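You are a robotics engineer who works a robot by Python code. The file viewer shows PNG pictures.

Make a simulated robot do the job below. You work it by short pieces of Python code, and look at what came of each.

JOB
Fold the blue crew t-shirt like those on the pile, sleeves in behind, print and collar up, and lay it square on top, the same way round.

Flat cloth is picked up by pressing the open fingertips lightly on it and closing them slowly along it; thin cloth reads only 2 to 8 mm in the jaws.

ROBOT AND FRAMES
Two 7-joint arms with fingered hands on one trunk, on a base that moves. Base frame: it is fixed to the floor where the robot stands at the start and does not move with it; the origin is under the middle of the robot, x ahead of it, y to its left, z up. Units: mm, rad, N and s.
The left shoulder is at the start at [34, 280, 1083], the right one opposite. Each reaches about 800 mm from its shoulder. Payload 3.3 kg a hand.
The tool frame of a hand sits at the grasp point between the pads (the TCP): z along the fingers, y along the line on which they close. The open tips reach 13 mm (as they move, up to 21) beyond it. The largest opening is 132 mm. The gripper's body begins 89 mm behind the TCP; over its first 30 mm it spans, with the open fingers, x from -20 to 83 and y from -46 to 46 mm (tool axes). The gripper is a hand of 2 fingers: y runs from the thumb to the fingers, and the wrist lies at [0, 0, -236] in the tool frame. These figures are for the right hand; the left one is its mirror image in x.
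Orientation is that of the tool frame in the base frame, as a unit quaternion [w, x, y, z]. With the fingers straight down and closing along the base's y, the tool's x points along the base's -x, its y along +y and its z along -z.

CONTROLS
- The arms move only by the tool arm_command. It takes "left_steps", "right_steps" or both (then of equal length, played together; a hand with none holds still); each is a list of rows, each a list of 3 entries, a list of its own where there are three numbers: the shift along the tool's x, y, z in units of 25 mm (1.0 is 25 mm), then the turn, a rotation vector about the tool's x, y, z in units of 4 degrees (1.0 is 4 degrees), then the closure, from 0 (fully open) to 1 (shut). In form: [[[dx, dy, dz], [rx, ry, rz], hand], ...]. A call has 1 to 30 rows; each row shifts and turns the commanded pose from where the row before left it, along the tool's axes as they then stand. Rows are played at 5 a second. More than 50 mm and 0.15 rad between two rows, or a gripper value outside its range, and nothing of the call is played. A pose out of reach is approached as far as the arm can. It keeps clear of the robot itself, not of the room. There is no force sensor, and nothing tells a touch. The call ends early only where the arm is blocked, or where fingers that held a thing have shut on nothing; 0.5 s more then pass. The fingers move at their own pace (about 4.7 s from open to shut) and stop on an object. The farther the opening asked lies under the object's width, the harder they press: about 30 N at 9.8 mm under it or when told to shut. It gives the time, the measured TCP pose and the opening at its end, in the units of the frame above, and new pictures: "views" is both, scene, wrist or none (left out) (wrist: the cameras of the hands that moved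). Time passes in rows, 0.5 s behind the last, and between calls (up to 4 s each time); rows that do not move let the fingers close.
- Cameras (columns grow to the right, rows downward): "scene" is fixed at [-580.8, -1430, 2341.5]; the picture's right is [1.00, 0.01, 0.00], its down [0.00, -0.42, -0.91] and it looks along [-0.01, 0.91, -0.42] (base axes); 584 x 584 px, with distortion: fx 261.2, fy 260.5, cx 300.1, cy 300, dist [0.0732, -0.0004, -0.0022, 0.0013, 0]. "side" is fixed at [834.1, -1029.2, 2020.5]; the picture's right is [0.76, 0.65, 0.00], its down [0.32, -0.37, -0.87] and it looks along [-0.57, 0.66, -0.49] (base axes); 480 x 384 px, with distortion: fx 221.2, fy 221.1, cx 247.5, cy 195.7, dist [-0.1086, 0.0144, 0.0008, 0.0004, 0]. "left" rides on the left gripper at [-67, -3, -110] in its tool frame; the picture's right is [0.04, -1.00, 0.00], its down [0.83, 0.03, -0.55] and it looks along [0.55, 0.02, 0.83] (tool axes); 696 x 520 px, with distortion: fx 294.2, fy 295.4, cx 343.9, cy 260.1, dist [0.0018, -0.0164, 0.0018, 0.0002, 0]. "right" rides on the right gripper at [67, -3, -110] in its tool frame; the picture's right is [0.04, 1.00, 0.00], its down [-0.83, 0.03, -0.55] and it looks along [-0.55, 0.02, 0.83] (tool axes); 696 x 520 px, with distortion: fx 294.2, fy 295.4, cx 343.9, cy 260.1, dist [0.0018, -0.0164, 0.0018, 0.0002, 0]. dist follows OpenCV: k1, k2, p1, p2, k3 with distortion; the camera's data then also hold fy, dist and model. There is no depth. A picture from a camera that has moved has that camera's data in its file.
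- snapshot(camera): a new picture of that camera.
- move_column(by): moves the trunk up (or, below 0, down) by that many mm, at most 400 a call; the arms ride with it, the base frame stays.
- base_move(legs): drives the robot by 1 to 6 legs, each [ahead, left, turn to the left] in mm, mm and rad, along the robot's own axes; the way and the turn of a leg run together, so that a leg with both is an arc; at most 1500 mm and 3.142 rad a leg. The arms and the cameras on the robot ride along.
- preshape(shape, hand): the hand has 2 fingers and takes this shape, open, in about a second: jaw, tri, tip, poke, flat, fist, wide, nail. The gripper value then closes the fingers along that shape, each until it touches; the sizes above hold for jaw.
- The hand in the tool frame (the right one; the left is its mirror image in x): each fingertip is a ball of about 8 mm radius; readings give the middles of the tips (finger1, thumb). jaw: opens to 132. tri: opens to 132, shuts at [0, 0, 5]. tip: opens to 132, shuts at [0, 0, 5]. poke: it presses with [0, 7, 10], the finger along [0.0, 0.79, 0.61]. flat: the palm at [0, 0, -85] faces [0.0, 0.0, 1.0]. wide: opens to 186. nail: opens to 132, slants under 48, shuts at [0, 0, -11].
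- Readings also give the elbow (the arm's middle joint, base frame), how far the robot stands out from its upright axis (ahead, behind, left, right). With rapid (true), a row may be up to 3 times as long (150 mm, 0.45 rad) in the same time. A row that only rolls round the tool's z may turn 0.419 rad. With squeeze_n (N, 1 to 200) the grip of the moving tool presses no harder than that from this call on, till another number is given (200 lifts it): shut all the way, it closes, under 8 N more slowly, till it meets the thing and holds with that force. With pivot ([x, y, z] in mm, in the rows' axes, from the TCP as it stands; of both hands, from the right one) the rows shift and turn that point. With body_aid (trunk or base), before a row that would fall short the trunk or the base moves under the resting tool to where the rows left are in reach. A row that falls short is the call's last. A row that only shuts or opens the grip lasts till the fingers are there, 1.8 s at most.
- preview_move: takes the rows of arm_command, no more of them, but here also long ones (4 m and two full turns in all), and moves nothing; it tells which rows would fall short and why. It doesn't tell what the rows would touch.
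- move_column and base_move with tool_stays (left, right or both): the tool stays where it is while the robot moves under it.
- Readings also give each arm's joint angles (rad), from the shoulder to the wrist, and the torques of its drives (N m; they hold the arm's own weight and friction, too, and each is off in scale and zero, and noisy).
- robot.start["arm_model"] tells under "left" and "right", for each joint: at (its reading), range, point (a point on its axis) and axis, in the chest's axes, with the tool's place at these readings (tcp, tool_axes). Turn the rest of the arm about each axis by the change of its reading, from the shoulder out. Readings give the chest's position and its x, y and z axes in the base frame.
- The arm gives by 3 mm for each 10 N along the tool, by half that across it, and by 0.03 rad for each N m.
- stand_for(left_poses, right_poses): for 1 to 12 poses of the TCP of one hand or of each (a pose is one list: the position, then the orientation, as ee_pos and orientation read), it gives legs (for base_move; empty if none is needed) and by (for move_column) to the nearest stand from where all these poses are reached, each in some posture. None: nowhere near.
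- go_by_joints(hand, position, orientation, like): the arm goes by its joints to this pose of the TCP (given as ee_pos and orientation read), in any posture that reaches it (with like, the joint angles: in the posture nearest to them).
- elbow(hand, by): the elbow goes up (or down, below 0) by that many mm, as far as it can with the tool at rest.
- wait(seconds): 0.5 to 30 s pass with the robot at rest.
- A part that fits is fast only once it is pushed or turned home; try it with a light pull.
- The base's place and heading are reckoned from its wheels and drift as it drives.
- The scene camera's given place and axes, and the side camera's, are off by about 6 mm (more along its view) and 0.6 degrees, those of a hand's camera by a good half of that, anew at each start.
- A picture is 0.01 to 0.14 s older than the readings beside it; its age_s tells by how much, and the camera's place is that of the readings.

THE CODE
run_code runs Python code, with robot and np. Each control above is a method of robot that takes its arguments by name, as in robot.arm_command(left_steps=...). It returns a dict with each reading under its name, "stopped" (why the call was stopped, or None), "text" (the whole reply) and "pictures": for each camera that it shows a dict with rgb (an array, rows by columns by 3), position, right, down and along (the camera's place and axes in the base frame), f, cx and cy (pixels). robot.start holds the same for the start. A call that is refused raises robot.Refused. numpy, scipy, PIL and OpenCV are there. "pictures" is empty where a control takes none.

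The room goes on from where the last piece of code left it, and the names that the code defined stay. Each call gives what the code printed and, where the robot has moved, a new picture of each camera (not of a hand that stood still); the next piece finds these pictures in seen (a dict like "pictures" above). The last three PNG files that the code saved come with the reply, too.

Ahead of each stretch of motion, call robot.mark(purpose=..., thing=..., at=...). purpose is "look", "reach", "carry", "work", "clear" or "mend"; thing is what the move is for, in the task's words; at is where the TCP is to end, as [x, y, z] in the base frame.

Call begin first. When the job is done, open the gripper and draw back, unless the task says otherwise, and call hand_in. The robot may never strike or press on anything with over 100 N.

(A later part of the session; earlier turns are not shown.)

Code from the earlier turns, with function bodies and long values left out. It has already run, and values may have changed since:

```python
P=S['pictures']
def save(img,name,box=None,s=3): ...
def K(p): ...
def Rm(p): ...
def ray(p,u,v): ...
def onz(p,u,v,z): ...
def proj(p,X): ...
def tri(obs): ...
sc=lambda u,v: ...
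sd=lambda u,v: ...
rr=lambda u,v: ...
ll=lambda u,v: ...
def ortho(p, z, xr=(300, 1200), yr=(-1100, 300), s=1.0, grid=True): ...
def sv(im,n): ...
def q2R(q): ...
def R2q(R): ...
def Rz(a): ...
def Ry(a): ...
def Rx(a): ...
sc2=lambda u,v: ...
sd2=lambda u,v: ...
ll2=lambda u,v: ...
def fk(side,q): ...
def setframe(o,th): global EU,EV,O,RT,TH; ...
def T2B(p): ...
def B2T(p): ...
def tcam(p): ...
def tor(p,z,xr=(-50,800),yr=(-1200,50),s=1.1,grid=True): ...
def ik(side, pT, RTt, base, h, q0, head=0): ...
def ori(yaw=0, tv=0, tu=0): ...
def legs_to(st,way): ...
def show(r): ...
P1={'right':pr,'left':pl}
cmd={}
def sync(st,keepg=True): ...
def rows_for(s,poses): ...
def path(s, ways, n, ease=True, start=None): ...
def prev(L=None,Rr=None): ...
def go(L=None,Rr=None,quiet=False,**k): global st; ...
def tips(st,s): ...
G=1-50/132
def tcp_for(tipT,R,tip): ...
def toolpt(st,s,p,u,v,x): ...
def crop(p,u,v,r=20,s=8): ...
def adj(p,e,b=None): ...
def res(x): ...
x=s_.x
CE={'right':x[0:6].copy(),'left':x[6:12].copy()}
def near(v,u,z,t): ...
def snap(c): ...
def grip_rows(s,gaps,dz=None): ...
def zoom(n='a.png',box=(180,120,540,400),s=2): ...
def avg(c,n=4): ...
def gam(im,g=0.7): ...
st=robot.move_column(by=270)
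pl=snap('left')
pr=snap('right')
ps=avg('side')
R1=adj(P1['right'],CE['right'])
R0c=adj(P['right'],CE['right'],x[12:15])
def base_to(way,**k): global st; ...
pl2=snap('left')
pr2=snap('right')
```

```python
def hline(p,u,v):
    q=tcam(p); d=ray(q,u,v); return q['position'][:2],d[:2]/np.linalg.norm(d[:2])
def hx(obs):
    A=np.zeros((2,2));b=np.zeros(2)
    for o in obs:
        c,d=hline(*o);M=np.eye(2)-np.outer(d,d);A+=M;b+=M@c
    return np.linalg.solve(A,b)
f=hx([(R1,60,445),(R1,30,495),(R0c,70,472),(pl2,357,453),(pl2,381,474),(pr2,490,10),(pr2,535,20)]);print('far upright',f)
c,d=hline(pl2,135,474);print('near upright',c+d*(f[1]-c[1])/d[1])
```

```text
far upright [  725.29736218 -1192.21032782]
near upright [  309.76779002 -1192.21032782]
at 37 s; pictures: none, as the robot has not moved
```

```python
uL,uR=-427,-1055
W=[(585,1350,63),(622,1330,76),(612,1300,74),(520,1235,60),(400,1130,46)]
Lp=path('left',[([v,uL,z],ori(90,t),1) for v,z,t in W],24); Rp=path('right',[([v,uR,z],ori(90,t),1) for v,z,t in W],24)
r=robot.preview_move(left_steps=rows_for('left',Lp),right_steps=rows_for('right',Rp))['text'];print(r)
if r.startswith('every row'):
    robot.mark(purpose='work',thing='blue crew t-shirt: lay it print-down, first side folded in',at=T2B([72,uR,850]).tolist())
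    go(Lp,Rp,views='wrist'); print(B2T(st['right_elbow']),st['stands out'])
    save(gam(avg('side')['rgb']),'a.png',(250,200,450,384),5)
```

```text
every row is in reach
left fingertips at the last pose, as now bent (base frame): [[781.0, -196.0, 1128.0], [794.0, -195.0, 1134.0]]
right fingertips at the last pose, as now bent (base frame): [[827.0, -823.0, 1124.0], [839.0, -822.0, 1134.0]]
t 42.8 stopped None base [-167.1 -742.9] 0.05 chest [252.1, -557.3, 1353.6] [0.997, 0.0777, -0.0067]
left [ 399.3 -425.1 1128.4] w 6.5 [[-0.1, 2.5, 0.5], [0.1, -8.1, 2.9]] q [1.831, 0.859, -1.957, 1.847, -0.843, -0.541, -0.724] tq [11.91, -0.84, 7.09, -0.89, 0.61, -0.57, -0.09]
right [  399.3 -1053.2  1129.6] w 9.0 [[-0.1, 5.1, 0.7], [-0.1, -10.0, 4.2]] q [1.866, 0.819, -2.002, 1.861, -0.85, -0.546, -0.656] tq [9.93, -1.99, 5.04, -1.7, 0.47, -0.55, 0.01]
  err left [-0.7  1.9 -1.6] [ 0.23 -0.07 -0.07]
  err right [-0.7  1.8 -0.4] [-0.06  0.02 -0.01]
[   70.66977472 -1220.73493558  1406.        ] [580.0, 310.0, 560.0, 550.0]
at 43 s; pictures: scene, right, left, side, a.png
```

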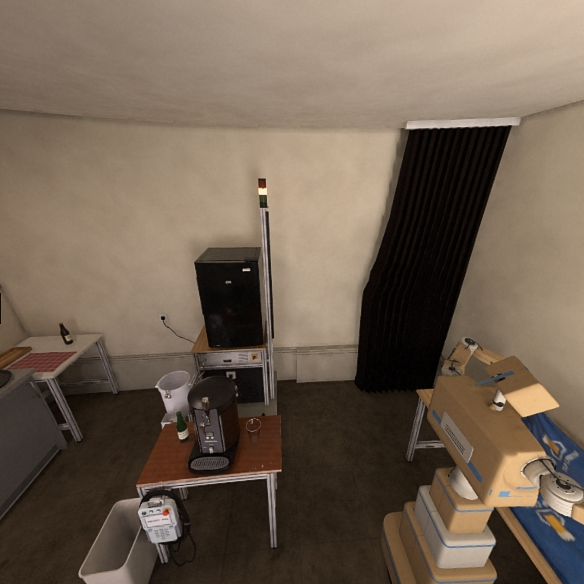

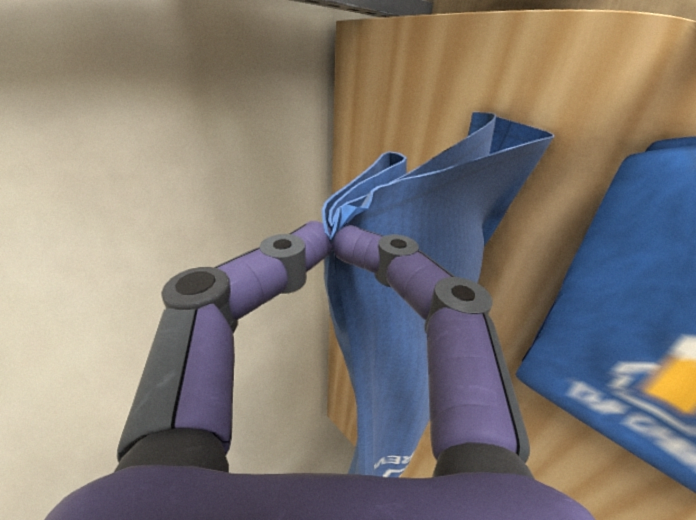

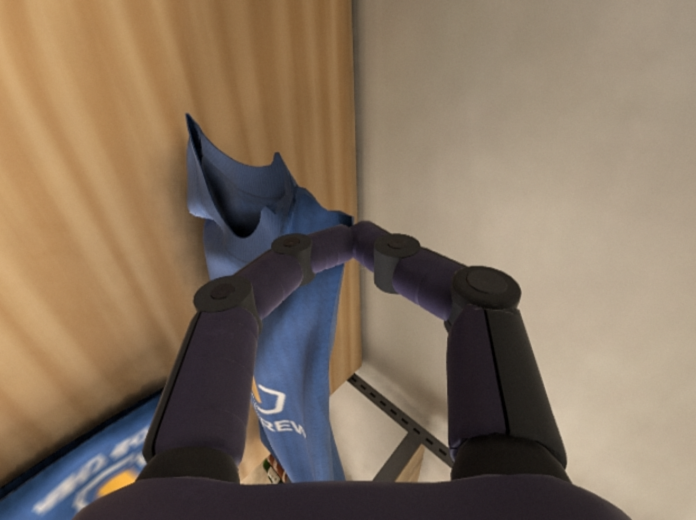

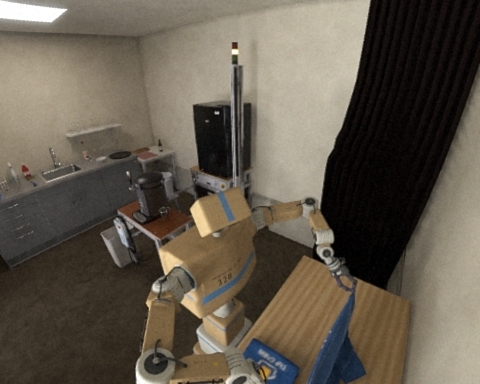

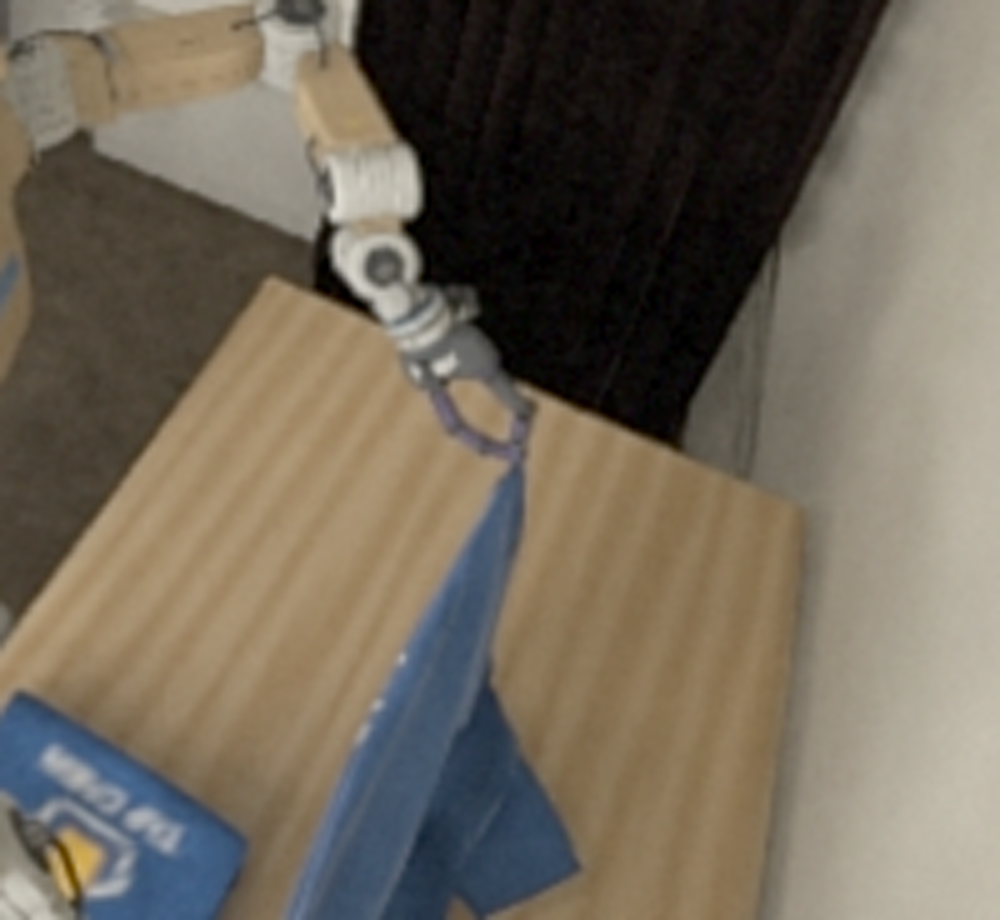

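```python
WL=[(250,985,33),(135,880,24),(95,850,21)]; WR=[(250,1000,33),(135,902,24),(98,875,21)]
Lp=path('left',[([v,uL,z],ori(90,t),1) for v,z,t in WL],18); Rp=path('right',[([v,uR,z],ori(90,t),1) for v,z,t in WR],18)
r=robot.preview_move(left_steps=rows_for('left',Lp),right_steps=rows_for('right',Rp))['text'];print(r)
if r.startswith('every row'):
    go(Lp,Rp,views='wrist'); print(B2T(st['right_elbow']),st['stands out'])
    sv(gam(tor(avg('side'),808,(-50,700),(-1200,-300),1.3)),'a.png')
```

```text
every row is in reach
left fingertips at the last pose, as now bent (base frame): [[478.0, -218.0, 846.0], [488.0, -218.0, 847.0]]
right fingertips at the last pose, as now bent (base frame): [[525.0, -846.0, 871.0], [540.0, -845.0, 873.0]]
t 47.9 stopped None base [-167.1 -742.9] 0.05 chest [250.0, -557.6, 1352.6] [0.997, 0.0777, -0.0052]
left [  95.5 -425.1  848.2] w 6.5 [[-0.1, 2.5, 0.5], [0.1, -8.1, 2.9]] q [1.007, 1.037, -2.128, 2.117, -0.243, -0.96, -1.1] tq [6.31, 3.64, 3.28, 3.53, 0.4, -0.11, -0.11]
right [   97.5 -1054.    873.7] w 8.2 [[-0.2, 3.8, 1.2], [0.4, -10.7, 3.6]] q [1.101, 1.018, -2.126, 2.215, -0.454, -1.012, -0.888] tq [4.98, 3.09, 2.17, 4.4, 0.25, -0.21, -0.03]
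  err left [ 0.5  1.9 -1.8] [0.11 0.05 0.01]
  err right [-0.5  1.  -1.3] [ 0.03 -0.03 -0.01]
[    6.46743887 -1261.03456425  1261.        ] [300.0, 310.0, 590.0, 580.0]
at 48 s; pictures: scene, right, left, side, a.png
```

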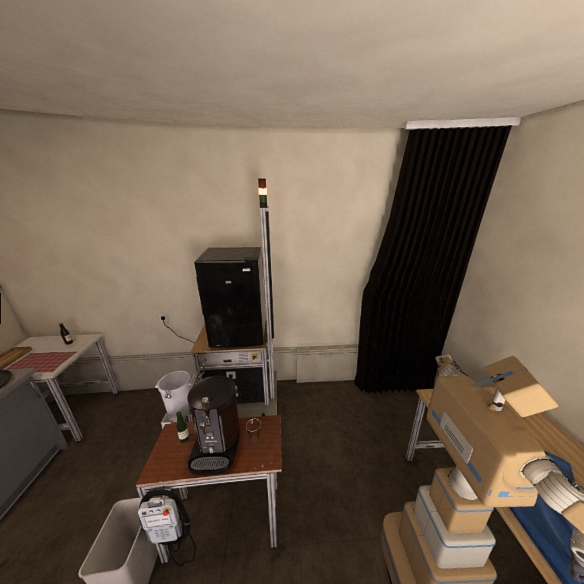

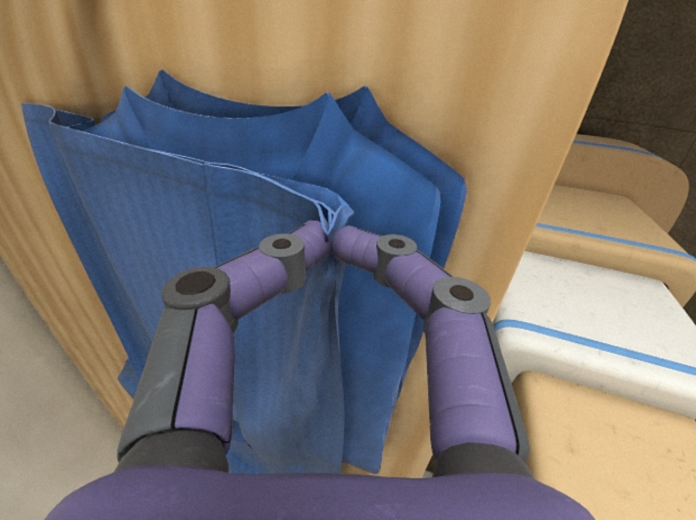

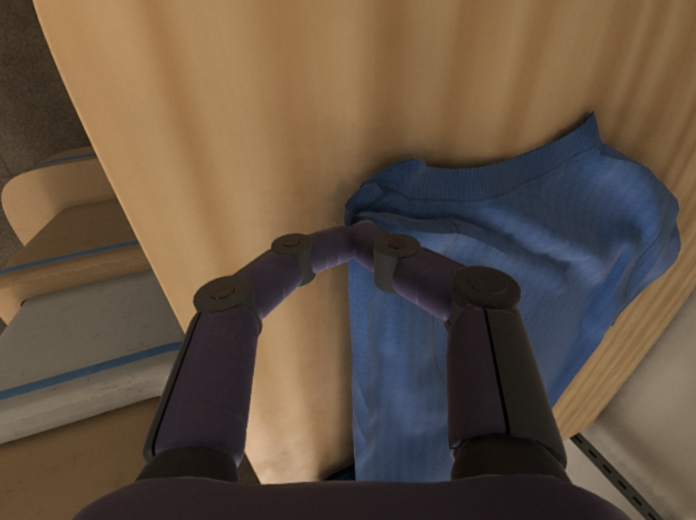

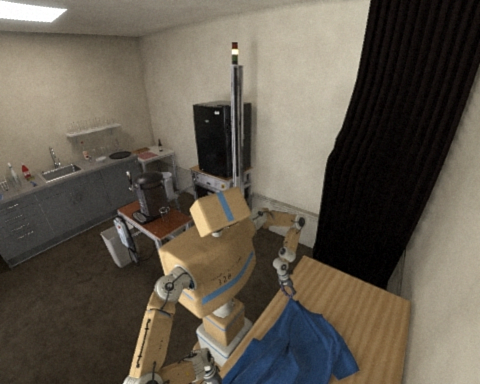

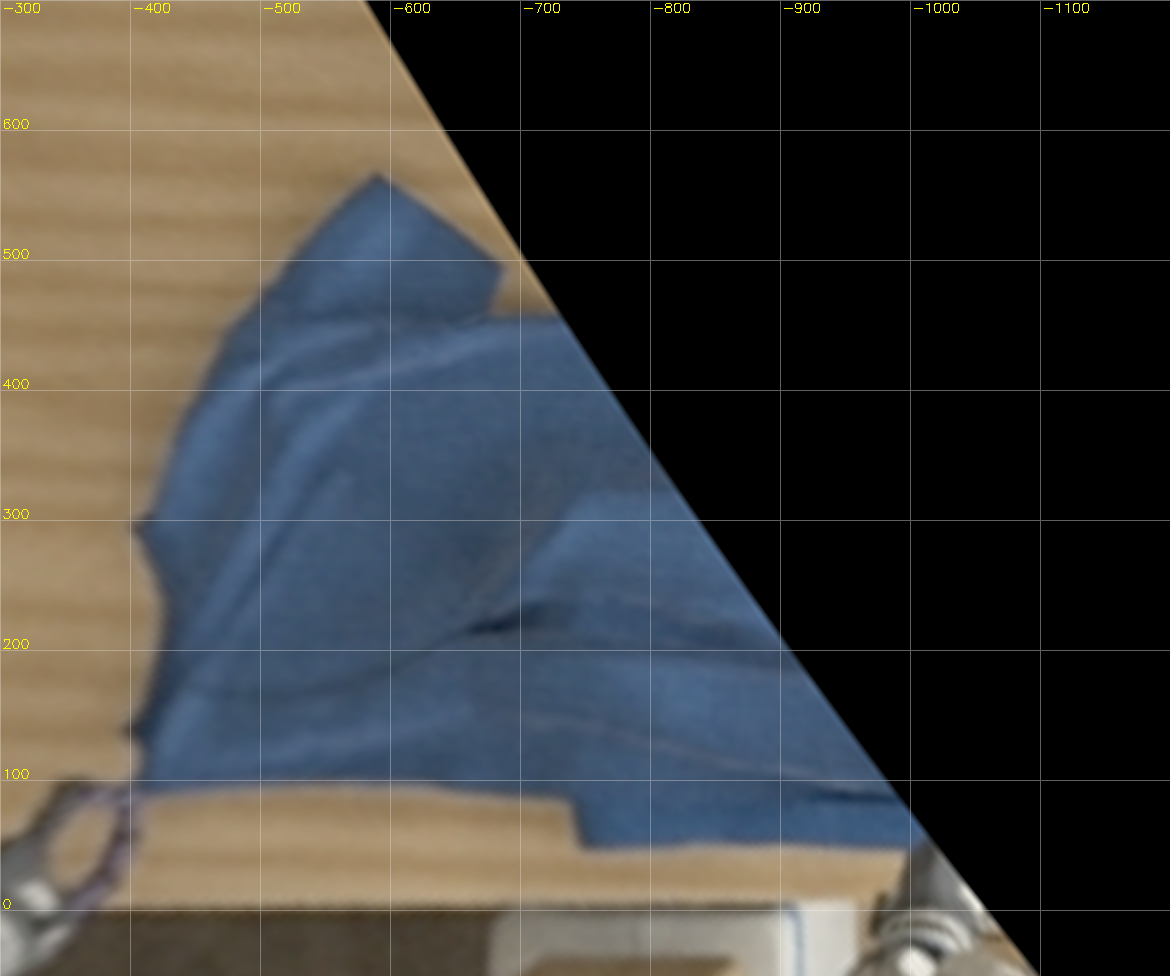

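```python
pl=snap('left');pr=snap('right')
sv(gam(tor(pr,832,(0,520),(-1150,-650),2.2)),'a.png')
sv(gam(tor(pl,806,(0,600),(-850,-330),2.0)),'b.png')
save(gam(pr['rgb']),'c.png',(0,50,500,480),2.5)
```

```text
at 53 s; pictures: a.png, b.png, c.png
```

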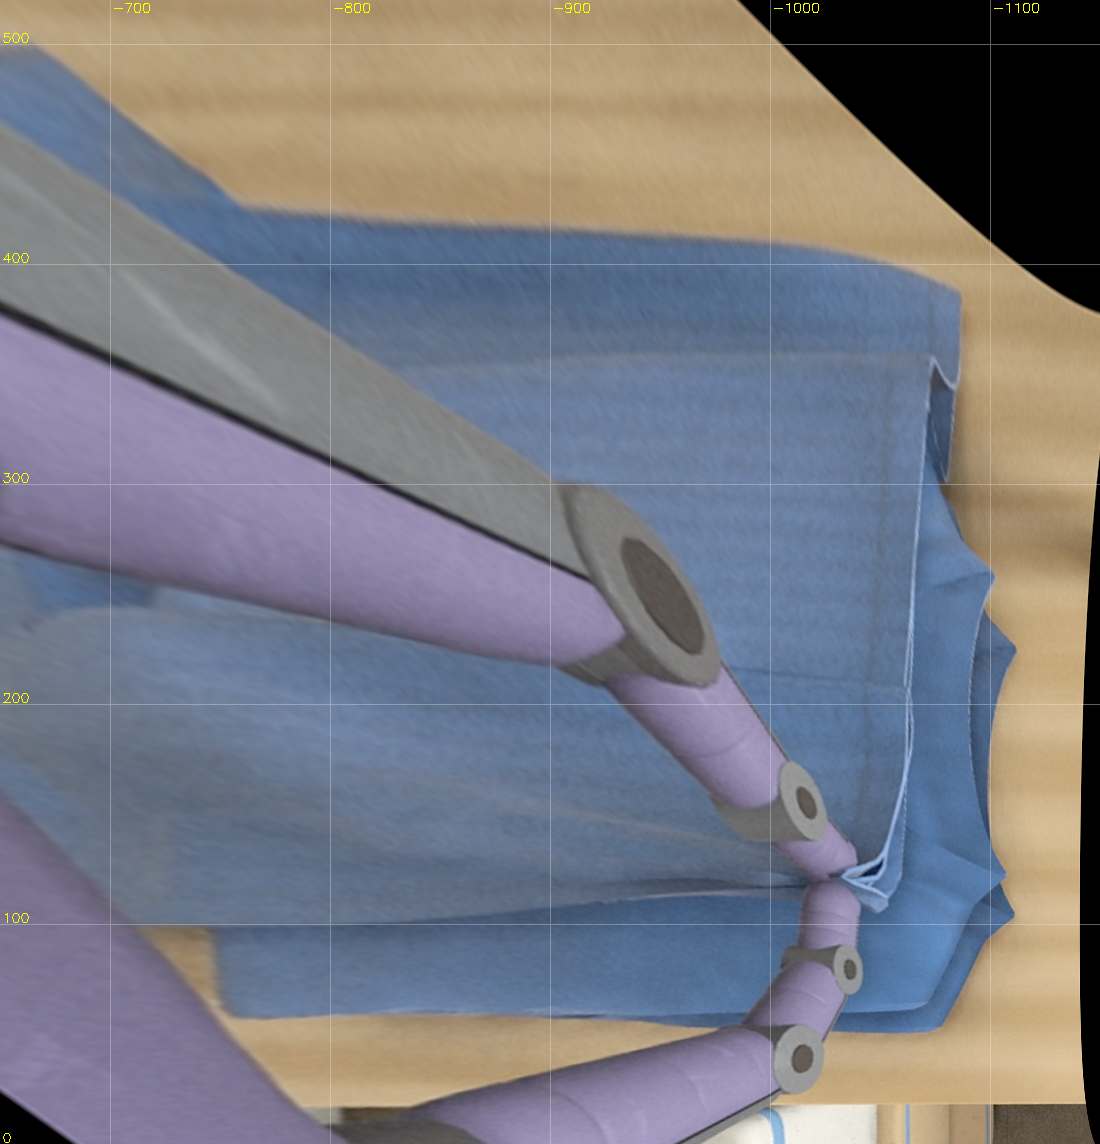

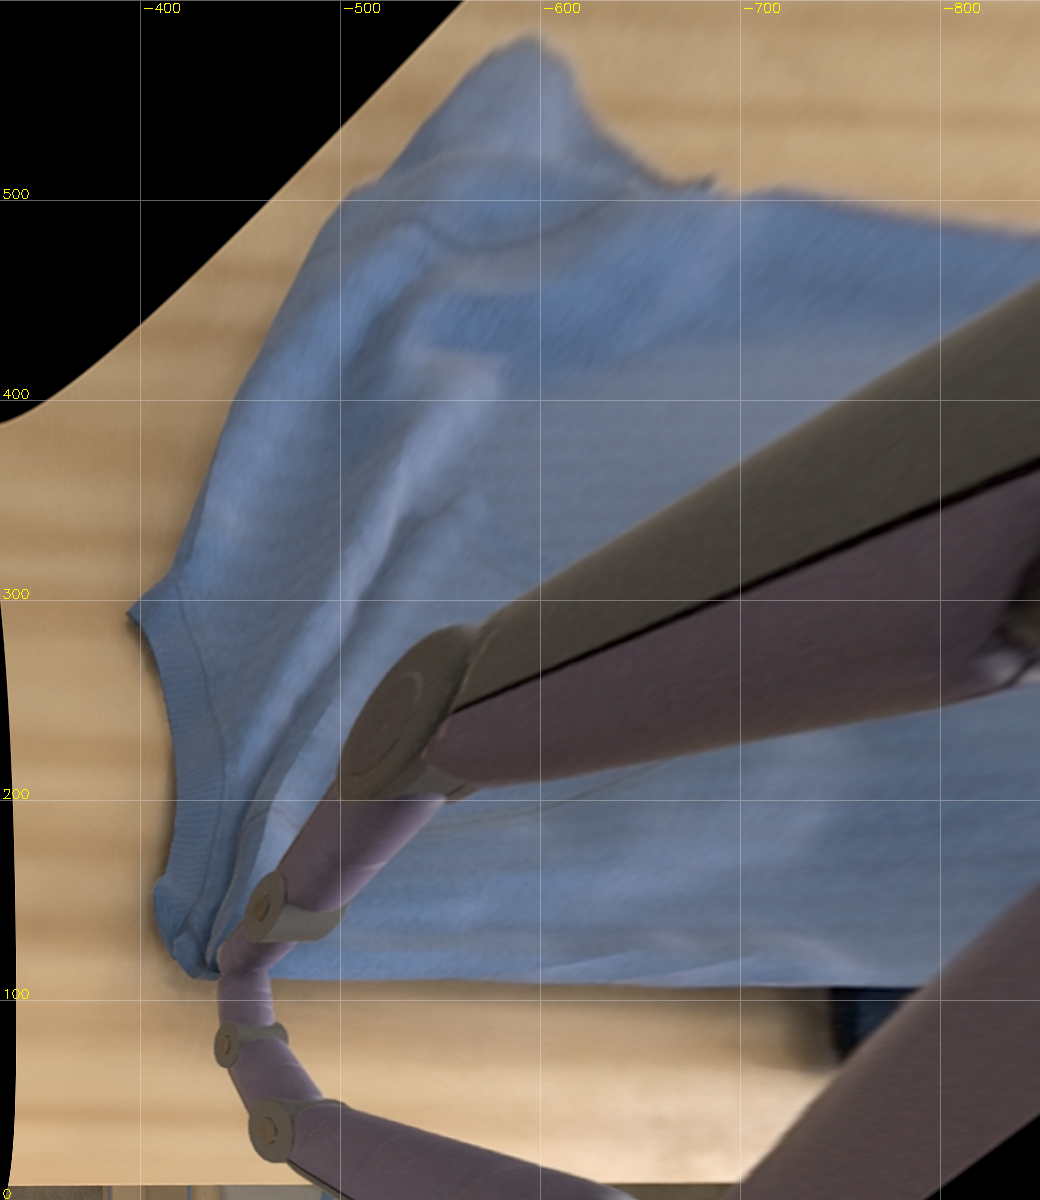

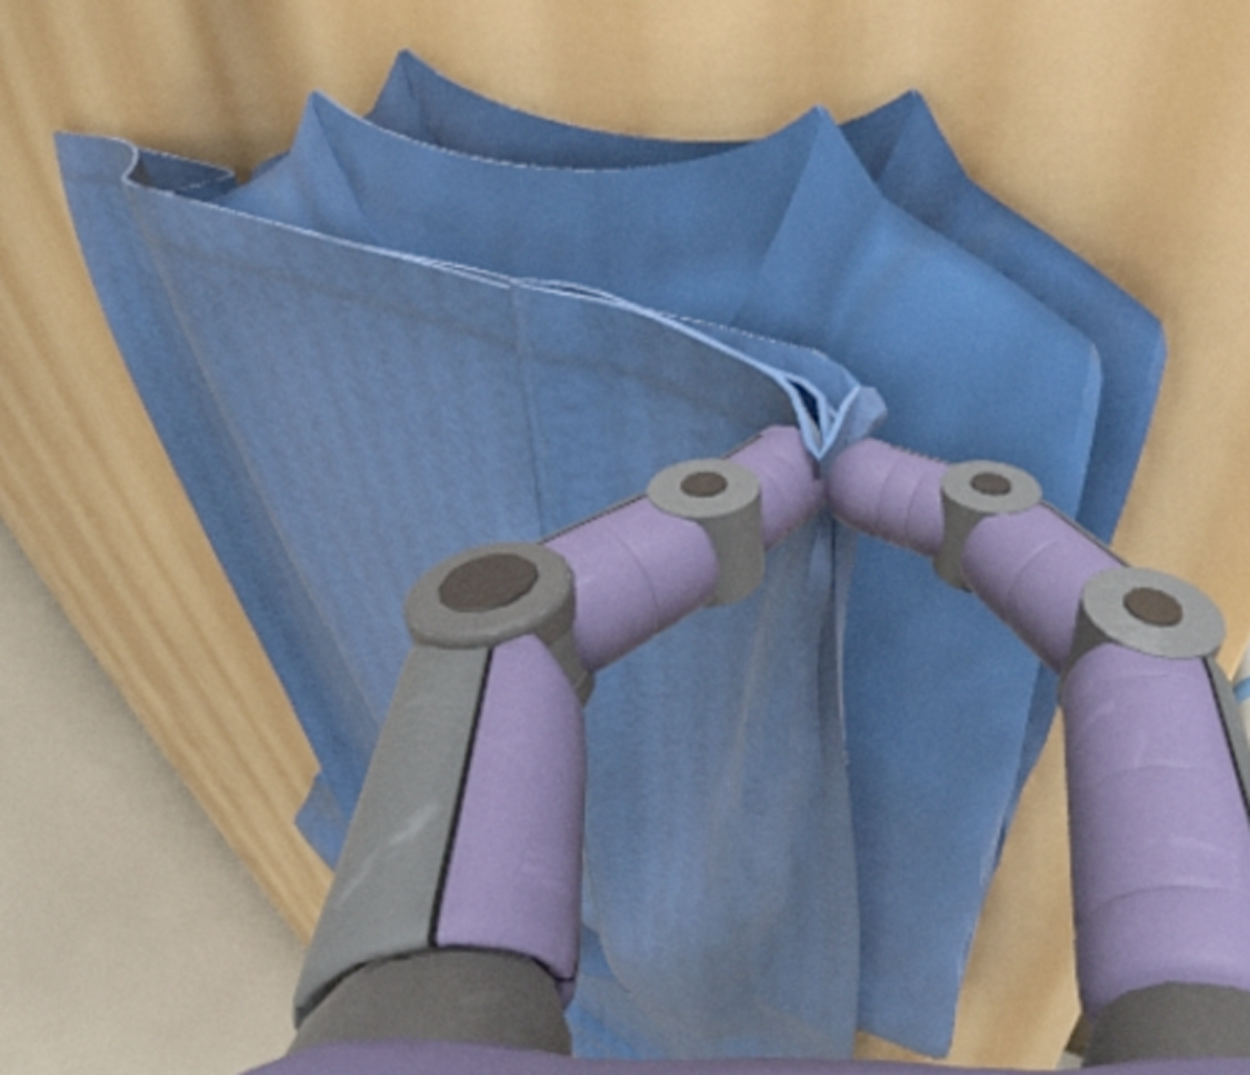

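```python
print('pile collar tip',B2T(tri([(R1,11,222),(pl2,106.5,473),(pr,126,87)])[0]),tri([(R1,11,222),(pl2,106.5,473),(pr,126,87)])[1])
print('pile near-left top corner',B2T(tri([(R1,237,26),(pr,379,472)])[0]),tri([(R1,237,26),(pr,379,472)])[1])
Lp=path('left',[([74,-426,828],ori(90,14),1),([64,-426,817],ori(90,10),1)],7); Rp=path('right',[([76,-1056,857],ori(90,14),1),([66,-1056,847],ori(90,10),1)],7)
r=robot.preview_move(left_steps=rows_for('left',Lp),right_steps=rows_for('right',Rp))['text'];print(r)
if r.startswith('every row'):
    go(Lp,Rp,views='wrist')
    sv(gam(tor(avg('side'),808,(-50,700),(-1200,-300),1.3)),'a.png'); zoom('b.png')
```

```text
pile collar tip [  279.36895229 -1100.5446145    818.1       ] [[0.4, -0.5], [-0.4, -0.2], [-3.0, -1.4]]
pile near-left top corner [  58.80214312 -751.72491509  829.        ] [[-0.3, -2.8], [-1.8, -1.0]]
every row is in reach
left fingertips at the last pose, as now bent (base frame): [[447.0, -220.0, 813.0], [457.0, -219.0, 813.0]]
right fingertips at the last pose, as now bent (base frame): [[494.0, -849.0, 844.0], [509.0, -848.0, 844.0]]
t 55.4 stopped None base [-167.1 -742.9] 0.05 chest [250.6, -556.5, 1352.9] [0.997, 0.0778, -0.0056]
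left [  64.5 -423.3  815.7] w 6.2 [[-0.1, 2.5, 0.5], [-0.5, -8.7, 1.4]] q [1.004, 0.948, -2.087, 2.002, -0.548, -0.794, -0.85] tq [6.48, 2.91, 2.69, 3.27, -0.15, 0.08, -0.05]
right [   71.1 -1053.9   853.4] w 8.2 [[0.5, 3.6, 3.0], [0.1, -11.2, 2.6]] q [1.122, 0.941, -2.1, 2.143, -0.723, -0.84, -0.642] tq [-1.54, 2.84, -3.56, 2.35, -1.28, 2.05, 0.0]
  err left [ 0.5  2.7 -1.3] [ 0.11 -0.08  0.02]
  err right [5.1 2.1 6.4] [ 0.1  -1.05 -0.3 ]
at 56 s; pictures: scene, right, left, side, a.png, b.png
```

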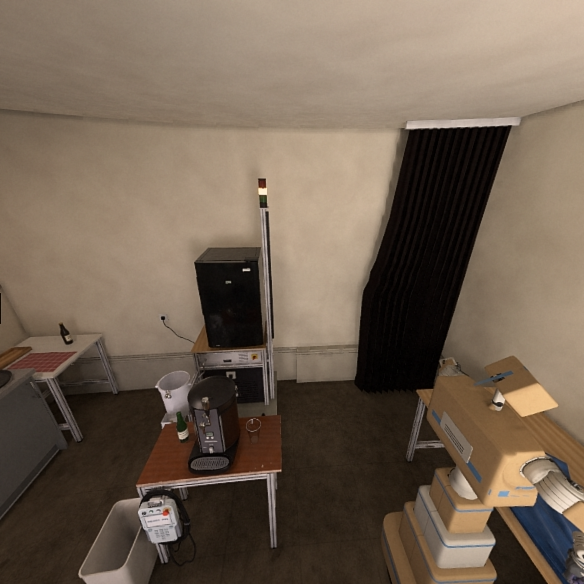

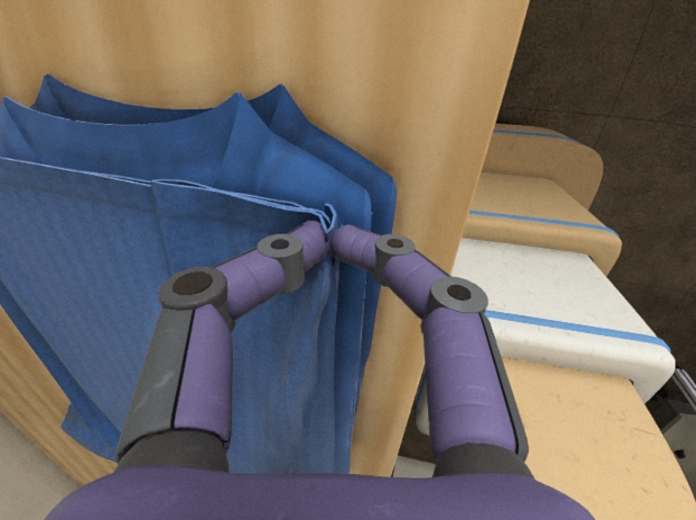

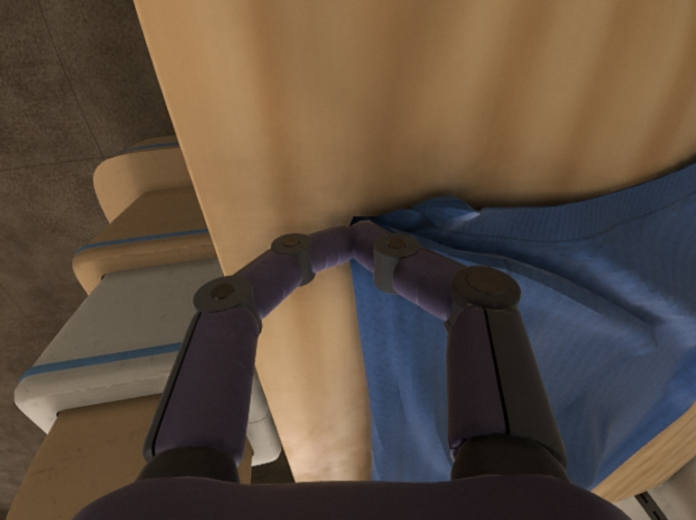

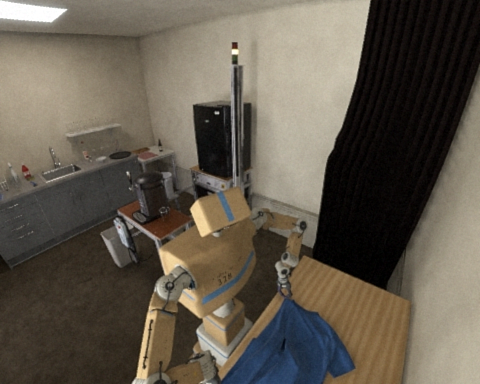

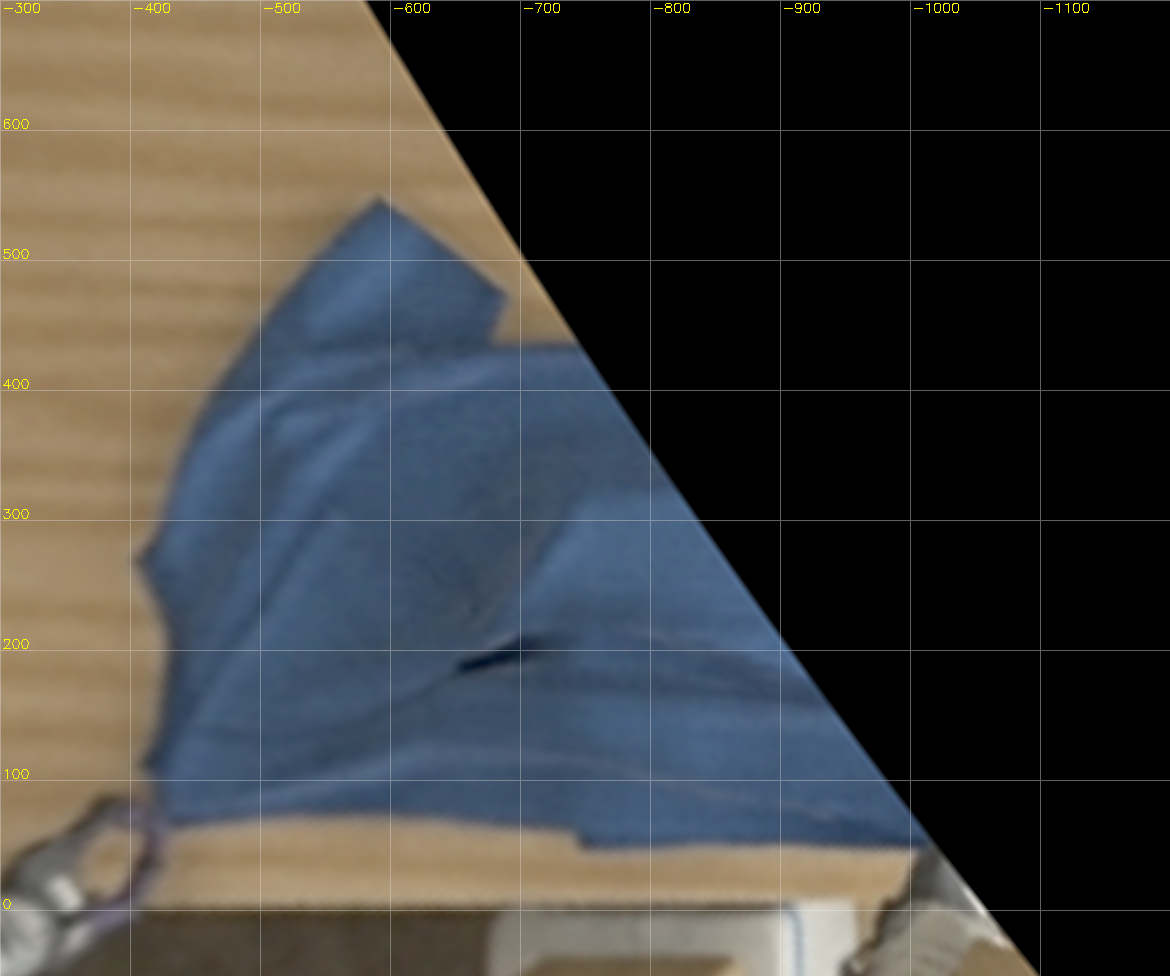

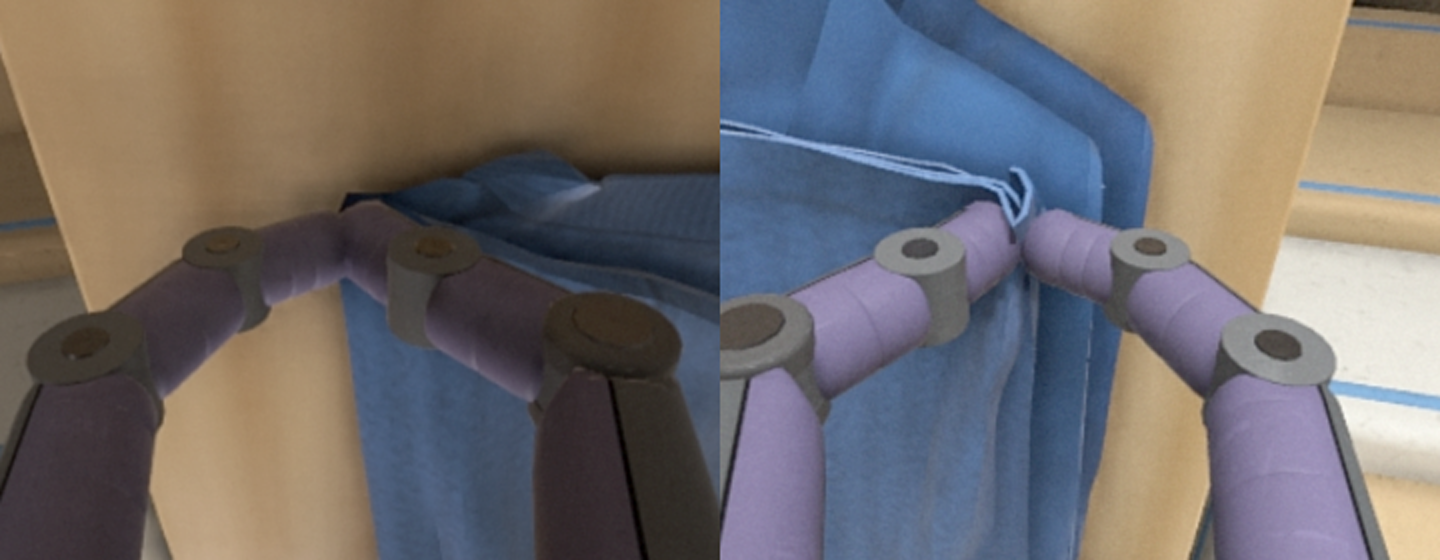

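```python
g30=1-32/132
R10=ori(90,10)
Lp=[([63,-425,818],R10,1),([63,-425,820],R10,g30),([62,-425,821],R10,g30),([61,-425,822],R10,g30),([60,-425,824],R10,g30),([60,-425,828],R10,g30)]
Rp=[([68,-1055,855],R10,1),([68,-1055,858],R10,g30),([67,-1055,859],R10,g30),([66,-1055,860],R10,g30),([65,-1055,862],R10,g30),([65,-1055,866],R10,g30)]
Lp+=path('left',[([62,-425,865],R10,g30),([120,-440,950],ori(80,15),G)],8,start=(np.array(Lp[-1][0],float),R10,g30))
Rp+=path('right',[([67,-1055,900],R10,g30),([120,-1050,975],ori(100,15),G)],8,start=(np.array(Rp[-1][0],float),R10,g30))
r=robot.preview_move(left_steps=rows_for('left',Lp),right_steps=rows_for('right',Rp))['text'];print(r)
if r.startswith('every row'):
    robot.mark(purpose='clear',thing='blue crew t-shirt: let go of the first fold',at=T2B(Rp[-1][0]).tolist())
    go(Lp,Rp,views='wrist')
    sv(gam(tor(avg('side'),808,(-50,700),(-1200,-300),1.3)),'a.png')
    pl=snap('left');pr=snap('right')
    sv(gam(tor(pr,835,(0,600),(-1150,-550),1.8)),'b.png')
    sv(gam(tor(pl,806,(0,600),(-930,-330),1.8)),'c.png')
```

```text
every row is in reach
left fingertips at the last pose, as now bent (base frame): [[504.0, -229.0, 946.0], [514.0, -230.0, 948.0]]
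right fingertips at the last pose, as now bent (base frame): [[548.0, -840.0, 971.0], [562.0, -836.0, 974.0]]
t 60.6 stopped None base [-167.1 -742.9] 0.05 chest [250.6, -557.4, 1353.8] [0.997, 0.0777, -0.0056]
left [ 119.9 -438.1  948. ] w 49.5 [[0.1, 32.3, 4.8], [0.3, -33.8, 4.3]] q [1.431, 0.941, -2.005, 2.349, -1.143, -0.698, -0.443] tq [7.98, 1.37, 4.44, 2.1, 0.14, -0.11, -0.11]
right [  119.3 -1048.6   973.9] w 48.0 [[0.1, 32.1, 6.2], [0.4, -33.1, 4.3]] q [1.55, 0.911, -2.033, 2.435, -1.223, -0.635, -0.293] tq [6.4, 0.24, 3.22, 1.76, 0.1, -0.28, -0.01]
  err left [-0.1  1.9 -2. ] [ 0.15 -0.17 -0.01]
  err right [-0.7  1.4 -1.1] [-0.15 -0.06  0.02]
at 61 s; pictures: scene, right, left, side, a.png, b.png, c.png
```

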